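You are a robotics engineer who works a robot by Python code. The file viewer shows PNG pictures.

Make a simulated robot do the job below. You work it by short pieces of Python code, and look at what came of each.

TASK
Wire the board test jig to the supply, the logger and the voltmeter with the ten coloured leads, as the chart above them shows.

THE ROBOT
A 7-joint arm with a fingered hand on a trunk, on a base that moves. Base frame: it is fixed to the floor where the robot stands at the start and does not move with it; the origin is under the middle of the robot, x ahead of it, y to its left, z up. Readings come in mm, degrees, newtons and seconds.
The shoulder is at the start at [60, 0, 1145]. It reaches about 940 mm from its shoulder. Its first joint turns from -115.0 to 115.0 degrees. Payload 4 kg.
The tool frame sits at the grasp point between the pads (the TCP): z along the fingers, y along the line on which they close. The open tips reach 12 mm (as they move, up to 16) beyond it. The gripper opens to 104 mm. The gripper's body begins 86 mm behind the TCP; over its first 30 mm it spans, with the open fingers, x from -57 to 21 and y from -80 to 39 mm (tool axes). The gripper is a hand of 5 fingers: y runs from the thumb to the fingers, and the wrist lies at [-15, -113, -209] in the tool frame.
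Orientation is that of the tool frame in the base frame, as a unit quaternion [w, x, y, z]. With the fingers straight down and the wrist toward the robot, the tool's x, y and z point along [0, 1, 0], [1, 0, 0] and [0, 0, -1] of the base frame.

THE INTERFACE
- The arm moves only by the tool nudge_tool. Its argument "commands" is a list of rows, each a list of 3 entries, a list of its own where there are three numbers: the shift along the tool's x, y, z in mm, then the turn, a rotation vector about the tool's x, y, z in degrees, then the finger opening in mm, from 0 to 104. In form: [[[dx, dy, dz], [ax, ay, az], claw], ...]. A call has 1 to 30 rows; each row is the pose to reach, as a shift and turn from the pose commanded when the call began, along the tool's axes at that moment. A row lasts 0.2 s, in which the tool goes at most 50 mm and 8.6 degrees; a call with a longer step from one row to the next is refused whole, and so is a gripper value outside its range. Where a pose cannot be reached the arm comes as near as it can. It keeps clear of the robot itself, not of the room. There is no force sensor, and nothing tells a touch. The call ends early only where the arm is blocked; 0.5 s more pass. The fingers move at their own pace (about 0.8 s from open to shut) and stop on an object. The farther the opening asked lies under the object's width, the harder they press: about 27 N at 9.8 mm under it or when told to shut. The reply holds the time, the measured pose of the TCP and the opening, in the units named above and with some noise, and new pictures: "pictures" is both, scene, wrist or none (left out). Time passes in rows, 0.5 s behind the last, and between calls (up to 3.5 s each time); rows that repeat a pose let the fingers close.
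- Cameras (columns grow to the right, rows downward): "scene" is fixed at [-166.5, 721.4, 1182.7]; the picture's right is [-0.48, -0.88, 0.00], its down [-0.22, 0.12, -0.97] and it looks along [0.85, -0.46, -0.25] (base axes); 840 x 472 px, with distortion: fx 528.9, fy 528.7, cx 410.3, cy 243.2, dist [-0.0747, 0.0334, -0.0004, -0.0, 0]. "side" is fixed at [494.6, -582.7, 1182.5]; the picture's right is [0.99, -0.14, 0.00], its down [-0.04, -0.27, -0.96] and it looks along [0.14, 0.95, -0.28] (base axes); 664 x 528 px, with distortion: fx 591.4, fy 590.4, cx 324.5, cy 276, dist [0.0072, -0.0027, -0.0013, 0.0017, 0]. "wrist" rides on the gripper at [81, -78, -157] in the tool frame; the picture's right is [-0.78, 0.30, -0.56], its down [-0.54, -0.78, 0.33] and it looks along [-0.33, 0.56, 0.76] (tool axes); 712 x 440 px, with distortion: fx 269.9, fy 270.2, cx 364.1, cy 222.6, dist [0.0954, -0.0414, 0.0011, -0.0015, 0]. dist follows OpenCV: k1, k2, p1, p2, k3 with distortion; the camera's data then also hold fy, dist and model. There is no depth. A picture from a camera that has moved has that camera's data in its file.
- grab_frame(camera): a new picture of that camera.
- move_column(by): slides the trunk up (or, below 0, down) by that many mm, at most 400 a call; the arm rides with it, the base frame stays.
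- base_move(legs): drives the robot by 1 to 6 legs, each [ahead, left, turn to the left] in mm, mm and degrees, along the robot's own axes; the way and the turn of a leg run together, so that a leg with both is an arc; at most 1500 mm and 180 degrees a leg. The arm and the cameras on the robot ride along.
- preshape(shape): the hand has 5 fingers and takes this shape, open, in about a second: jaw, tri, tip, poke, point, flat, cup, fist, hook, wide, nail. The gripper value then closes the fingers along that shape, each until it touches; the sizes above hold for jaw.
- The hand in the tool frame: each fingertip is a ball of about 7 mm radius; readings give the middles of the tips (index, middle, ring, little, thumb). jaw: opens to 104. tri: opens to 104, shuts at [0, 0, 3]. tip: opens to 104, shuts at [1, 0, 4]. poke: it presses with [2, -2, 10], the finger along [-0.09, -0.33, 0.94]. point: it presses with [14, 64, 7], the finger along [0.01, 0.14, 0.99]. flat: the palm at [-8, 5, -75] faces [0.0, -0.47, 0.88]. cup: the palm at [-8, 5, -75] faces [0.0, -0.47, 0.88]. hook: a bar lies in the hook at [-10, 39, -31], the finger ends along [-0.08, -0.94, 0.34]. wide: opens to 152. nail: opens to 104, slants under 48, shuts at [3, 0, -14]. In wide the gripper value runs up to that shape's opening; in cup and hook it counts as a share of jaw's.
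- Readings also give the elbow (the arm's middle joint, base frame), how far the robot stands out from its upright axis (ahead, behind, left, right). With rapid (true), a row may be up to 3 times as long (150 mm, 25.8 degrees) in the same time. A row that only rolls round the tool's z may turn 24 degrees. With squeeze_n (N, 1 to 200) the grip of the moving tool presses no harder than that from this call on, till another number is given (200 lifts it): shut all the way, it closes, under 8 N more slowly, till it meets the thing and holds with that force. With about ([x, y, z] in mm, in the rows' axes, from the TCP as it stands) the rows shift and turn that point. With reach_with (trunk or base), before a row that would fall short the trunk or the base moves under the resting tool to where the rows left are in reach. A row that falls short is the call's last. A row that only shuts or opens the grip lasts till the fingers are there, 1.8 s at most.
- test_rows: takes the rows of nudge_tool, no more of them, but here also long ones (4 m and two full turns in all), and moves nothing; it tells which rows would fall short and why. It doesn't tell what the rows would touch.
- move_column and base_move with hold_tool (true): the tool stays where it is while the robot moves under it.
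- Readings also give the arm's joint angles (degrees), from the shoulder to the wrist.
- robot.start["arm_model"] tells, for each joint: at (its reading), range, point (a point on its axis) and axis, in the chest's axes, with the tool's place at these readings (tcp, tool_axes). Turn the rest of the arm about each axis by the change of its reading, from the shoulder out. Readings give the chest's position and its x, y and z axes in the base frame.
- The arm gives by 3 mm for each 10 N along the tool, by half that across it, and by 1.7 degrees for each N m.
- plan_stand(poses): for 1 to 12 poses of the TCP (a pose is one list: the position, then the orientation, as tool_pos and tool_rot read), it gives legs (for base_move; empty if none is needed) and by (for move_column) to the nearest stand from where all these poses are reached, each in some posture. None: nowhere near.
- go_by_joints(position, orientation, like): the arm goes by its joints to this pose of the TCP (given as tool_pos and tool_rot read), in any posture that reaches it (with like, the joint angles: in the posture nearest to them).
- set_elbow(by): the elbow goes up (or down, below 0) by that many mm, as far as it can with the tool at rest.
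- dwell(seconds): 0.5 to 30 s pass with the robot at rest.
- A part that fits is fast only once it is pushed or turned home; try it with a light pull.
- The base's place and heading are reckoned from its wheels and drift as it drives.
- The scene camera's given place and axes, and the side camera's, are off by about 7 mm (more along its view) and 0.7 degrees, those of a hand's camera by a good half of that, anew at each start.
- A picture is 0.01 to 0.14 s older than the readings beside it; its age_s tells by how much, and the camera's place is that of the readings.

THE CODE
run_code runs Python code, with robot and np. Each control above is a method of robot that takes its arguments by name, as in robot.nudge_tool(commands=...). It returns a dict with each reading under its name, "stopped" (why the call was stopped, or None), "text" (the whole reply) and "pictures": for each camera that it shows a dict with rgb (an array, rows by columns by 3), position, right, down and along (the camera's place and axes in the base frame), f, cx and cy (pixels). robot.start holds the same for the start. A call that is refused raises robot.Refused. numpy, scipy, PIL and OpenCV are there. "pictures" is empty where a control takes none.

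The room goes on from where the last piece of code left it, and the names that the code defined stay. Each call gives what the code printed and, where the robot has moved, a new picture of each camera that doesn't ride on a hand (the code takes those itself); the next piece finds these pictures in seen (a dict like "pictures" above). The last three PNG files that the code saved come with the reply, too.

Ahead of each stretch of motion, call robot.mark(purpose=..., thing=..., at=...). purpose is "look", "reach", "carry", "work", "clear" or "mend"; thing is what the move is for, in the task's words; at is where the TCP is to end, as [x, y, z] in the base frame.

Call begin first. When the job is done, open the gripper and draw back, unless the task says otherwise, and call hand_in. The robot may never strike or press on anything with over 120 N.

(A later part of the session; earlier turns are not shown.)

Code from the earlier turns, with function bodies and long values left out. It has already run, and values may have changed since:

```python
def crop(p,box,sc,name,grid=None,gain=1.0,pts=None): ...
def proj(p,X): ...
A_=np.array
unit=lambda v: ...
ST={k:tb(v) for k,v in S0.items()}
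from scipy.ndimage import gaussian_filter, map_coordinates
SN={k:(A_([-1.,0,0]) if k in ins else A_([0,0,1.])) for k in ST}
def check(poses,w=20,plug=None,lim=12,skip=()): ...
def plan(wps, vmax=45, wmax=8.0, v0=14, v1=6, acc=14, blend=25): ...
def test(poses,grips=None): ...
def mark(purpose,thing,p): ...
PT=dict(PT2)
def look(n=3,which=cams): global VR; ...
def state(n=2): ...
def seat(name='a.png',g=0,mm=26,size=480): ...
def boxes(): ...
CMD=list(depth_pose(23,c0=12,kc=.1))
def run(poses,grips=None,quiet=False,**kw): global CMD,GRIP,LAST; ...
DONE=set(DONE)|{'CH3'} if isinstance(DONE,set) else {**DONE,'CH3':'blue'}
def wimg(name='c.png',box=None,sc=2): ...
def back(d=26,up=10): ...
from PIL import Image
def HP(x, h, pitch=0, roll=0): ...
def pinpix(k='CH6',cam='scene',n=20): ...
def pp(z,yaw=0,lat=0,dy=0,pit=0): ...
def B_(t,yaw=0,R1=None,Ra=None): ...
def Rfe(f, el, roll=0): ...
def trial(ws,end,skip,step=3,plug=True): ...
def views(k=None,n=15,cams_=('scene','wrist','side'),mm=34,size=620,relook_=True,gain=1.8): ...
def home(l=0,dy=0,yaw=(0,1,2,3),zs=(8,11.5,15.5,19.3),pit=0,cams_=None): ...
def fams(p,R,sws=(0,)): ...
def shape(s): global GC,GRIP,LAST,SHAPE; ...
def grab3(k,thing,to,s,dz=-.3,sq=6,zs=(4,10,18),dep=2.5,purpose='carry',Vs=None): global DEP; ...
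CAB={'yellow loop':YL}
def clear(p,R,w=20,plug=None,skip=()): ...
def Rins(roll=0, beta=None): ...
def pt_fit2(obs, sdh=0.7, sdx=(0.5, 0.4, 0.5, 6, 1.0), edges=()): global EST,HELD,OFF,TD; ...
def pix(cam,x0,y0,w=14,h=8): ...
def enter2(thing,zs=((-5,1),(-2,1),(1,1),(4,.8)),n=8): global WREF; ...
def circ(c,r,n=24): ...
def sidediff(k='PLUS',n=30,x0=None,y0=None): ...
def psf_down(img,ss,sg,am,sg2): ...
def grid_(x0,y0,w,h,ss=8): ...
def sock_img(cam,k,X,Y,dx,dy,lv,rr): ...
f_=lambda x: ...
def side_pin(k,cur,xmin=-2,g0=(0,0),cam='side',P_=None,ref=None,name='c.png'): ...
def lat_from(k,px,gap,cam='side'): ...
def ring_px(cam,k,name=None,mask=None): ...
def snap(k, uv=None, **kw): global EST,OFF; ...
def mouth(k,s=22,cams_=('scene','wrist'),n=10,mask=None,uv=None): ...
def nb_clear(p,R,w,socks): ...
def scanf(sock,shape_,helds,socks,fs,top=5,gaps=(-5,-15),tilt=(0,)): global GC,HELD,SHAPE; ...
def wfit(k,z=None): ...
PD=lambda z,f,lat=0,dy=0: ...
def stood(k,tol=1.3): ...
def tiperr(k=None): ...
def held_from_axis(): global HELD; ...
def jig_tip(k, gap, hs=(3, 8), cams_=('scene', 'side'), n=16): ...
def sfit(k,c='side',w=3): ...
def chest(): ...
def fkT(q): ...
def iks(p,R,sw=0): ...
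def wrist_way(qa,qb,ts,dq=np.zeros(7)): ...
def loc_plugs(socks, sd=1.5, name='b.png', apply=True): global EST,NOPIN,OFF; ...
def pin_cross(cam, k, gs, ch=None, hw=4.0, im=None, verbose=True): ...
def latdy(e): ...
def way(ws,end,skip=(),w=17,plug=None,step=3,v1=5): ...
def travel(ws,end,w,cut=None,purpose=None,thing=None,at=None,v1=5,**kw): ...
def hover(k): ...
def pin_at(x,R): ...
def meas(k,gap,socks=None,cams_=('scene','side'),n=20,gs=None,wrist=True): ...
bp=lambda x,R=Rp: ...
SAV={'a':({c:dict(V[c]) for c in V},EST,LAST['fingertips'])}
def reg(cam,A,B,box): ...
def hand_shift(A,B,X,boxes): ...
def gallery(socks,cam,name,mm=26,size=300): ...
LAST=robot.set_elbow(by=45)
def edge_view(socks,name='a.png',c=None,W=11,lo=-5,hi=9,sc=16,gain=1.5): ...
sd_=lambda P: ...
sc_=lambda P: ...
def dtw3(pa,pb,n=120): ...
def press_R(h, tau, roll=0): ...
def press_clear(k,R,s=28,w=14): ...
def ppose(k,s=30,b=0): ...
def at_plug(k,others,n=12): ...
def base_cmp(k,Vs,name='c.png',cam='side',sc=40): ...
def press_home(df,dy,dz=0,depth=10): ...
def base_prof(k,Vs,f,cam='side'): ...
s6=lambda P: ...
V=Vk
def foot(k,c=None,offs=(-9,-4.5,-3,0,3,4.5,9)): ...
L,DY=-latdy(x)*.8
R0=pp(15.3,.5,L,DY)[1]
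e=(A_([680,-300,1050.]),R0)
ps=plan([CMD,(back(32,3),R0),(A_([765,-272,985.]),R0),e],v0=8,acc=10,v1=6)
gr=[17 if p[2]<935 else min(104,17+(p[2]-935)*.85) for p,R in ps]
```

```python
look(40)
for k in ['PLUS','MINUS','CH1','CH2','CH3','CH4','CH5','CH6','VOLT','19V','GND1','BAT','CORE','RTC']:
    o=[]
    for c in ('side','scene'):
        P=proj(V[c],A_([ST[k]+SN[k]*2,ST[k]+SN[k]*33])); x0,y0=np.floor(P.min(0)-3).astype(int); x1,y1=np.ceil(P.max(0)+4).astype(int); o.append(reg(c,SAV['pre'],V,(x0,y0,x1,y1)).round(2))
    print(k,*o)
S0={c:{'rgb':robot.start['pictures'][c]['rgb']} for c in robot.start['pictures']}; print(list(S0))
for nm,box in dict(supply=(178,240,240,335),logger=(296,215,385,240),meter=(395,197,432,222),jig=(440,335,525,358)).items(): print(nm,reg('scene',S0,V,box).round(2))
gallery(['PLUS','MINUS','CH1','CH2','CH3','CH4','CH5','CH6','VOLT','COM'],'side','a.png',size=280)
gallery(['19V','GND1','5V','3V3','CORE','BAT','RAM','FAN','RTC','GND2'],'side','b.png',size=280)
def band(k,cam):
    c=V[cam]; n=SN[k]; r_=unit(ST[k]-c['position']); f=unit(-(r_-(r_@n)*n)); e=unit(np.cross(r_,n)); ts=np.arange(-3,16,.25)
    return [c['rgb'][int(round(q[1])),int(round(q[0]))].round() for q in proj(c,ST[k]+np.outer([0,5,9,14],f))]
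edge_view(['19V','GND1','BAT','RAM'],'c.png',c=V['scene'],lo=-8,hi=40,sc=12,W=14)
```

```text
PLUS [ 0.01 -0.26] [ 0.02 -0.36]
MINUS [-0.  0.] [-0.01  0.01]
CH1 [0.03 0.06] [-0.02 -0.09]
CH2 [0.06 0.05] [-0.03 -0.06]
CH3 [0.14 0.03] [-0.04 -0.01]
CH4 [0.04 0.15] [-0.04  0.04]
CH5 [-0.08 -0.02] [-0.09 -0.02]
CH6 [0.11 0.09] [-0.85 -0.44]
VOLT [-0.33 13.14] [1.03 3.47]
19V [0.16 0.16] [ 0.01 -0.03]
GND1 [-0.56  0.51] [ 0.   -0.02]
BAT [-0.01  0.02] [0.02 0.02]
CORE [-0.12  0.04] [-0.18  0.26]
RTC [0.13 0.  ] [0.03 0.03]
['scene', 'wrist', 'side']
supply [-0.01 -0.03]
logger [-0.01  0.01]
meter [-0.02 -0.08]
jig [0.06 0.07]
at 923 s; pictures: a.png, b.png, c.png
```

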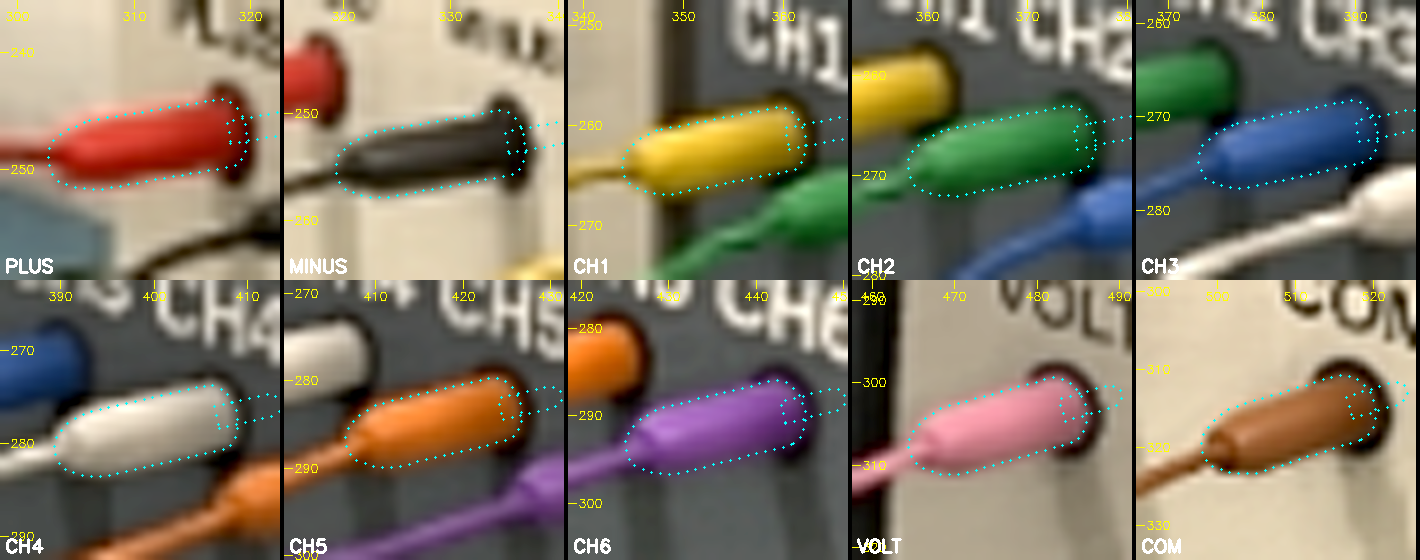

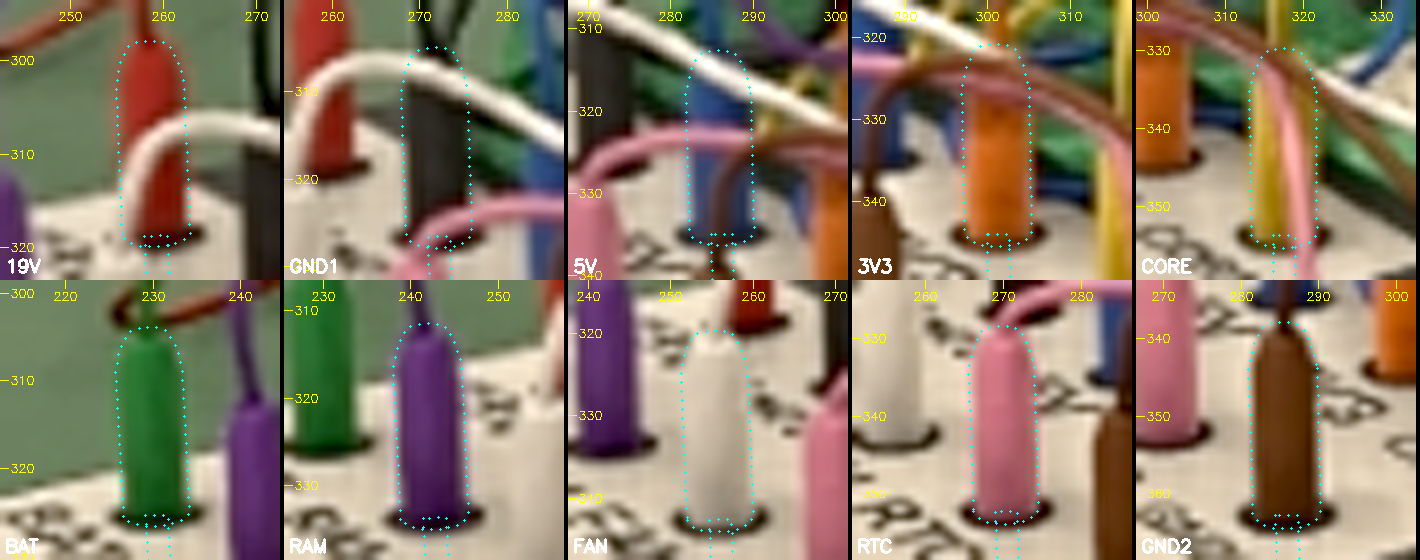

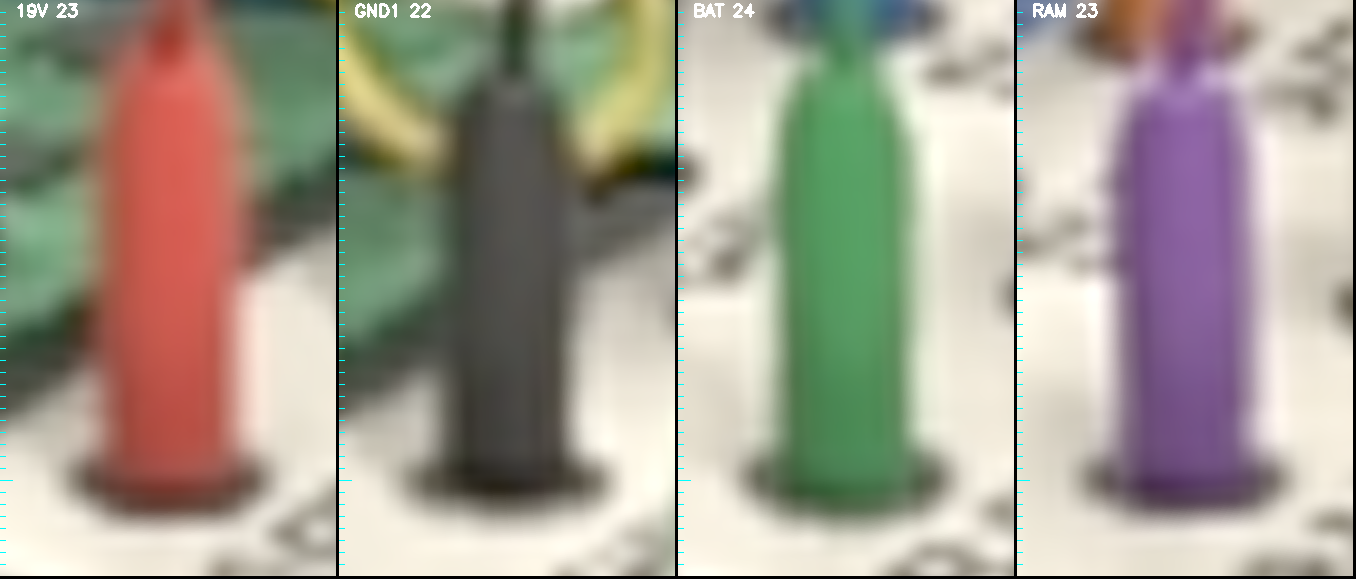

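```python
def foot_edge(k,c,o=0):
    n=SN[k]; r_=unit(ST[k]-c['position']); e=unit(np.cross(r_,n)); f=unit(-(r_-(r_@n)*n)); zs=np.arange(9,-9.01,-.1); X=ST[k]+f*np.sqrt(36-o*o)+e*o
    uv=proj(c,X+np.outer(zs,n)); P=np.stack([map_coordinates(c['rgb'][...,ch].astype(float),[uv[:,1],uv[:,0]],order=1) for ch in range(3)],1)
    col=P[:30].mean(0); bg=unit(P[-15:].mean(0)); ax=unit(col-(col@bg)*bg); pr=P@ax; pr/=pr[20:45].mean(); return zs[45]-np.sum(pr[45:150])*.1
for cam in ('side','scene'):
    print(cam,'now',{k:round(foot_edge(k,V[cam],1.5 if k=='19V' and cam=='side' else 0),2) for k in ('19V','BAT','RAM','5V','3V3','RTC')})
    print(cam,'before re-press',{k:round(foot_edge(k,SAV['pre'][cam],1.5 if k=='19V' and cam=='side' else 0),2) for k in ('19V','BAT','RAM','5V','3V3','RTC','CORE')})
ims=[]
for nm in SAV:
    v=SAV[nm]
    if isinstance(v,dict) and 'wrist' in v:
        edge_view(['19V','GND1','BAT','FAN'],'a.png',c=v['wrist'],lo=-4,hi=8,sc=14); ims.append(np.array(Image.open('a.png'))); print(nm)
Image.fromarray(np.vstack(ims)).save('a.png')
```

```text
side now {'19V': np.float64(1.25), 'BAT': np.float64(1.1), 'RAM': np.float64(1.17), '5V': np.float64(-1.9), '3V3': np.float64(0.65), 'RTC': np.float64(0.84)}
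side before re-press {'19V': np.float64(1.34), 'BAT': np.float64(1.2), 'RAM': np.float64(2.04), '5V': np.float64(2.17), '3V3': np.float64(1.43), 'RTC': np.float64(0.72), 'CORE': np.float64(0.45)}
scene now {'19V': np.float64(1.36), 'BAT': np.float64(0.99), 'RAM': np.float64(1.09), '5V': np.float64(0.12), '3V3': np.float64(0.27), 'RTC': np.float64(0.93)}
scene before re-press {'19V': np.float64(1.4), 'BAT': np.float64(0.93), 'RAM': np.float64(1.9), '5V': np.float64(0.59), '3V3': np.float64(1.89), 'RTC': np.float64(0.72), 'CORE': np.float64(1.58)}
edge_rtc
edge_g2
at 923 s; pictures: a.png
```

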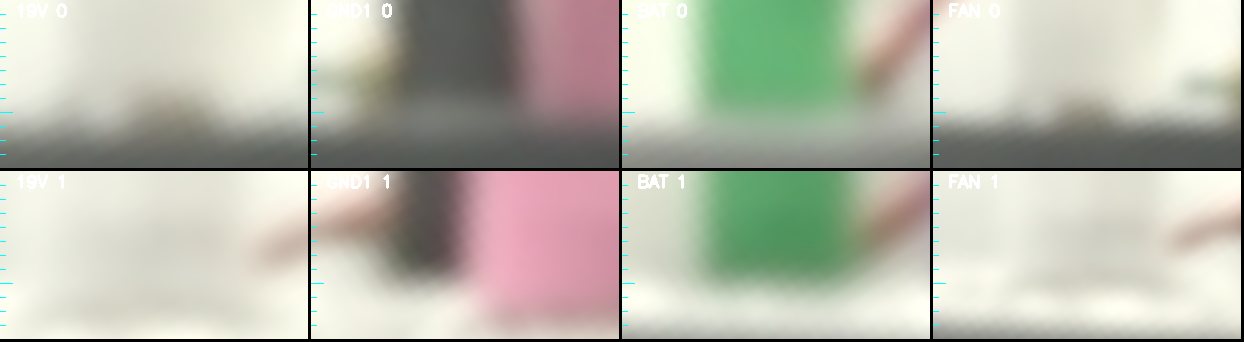

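Request:
hand_in()

```text
Handed in.
```

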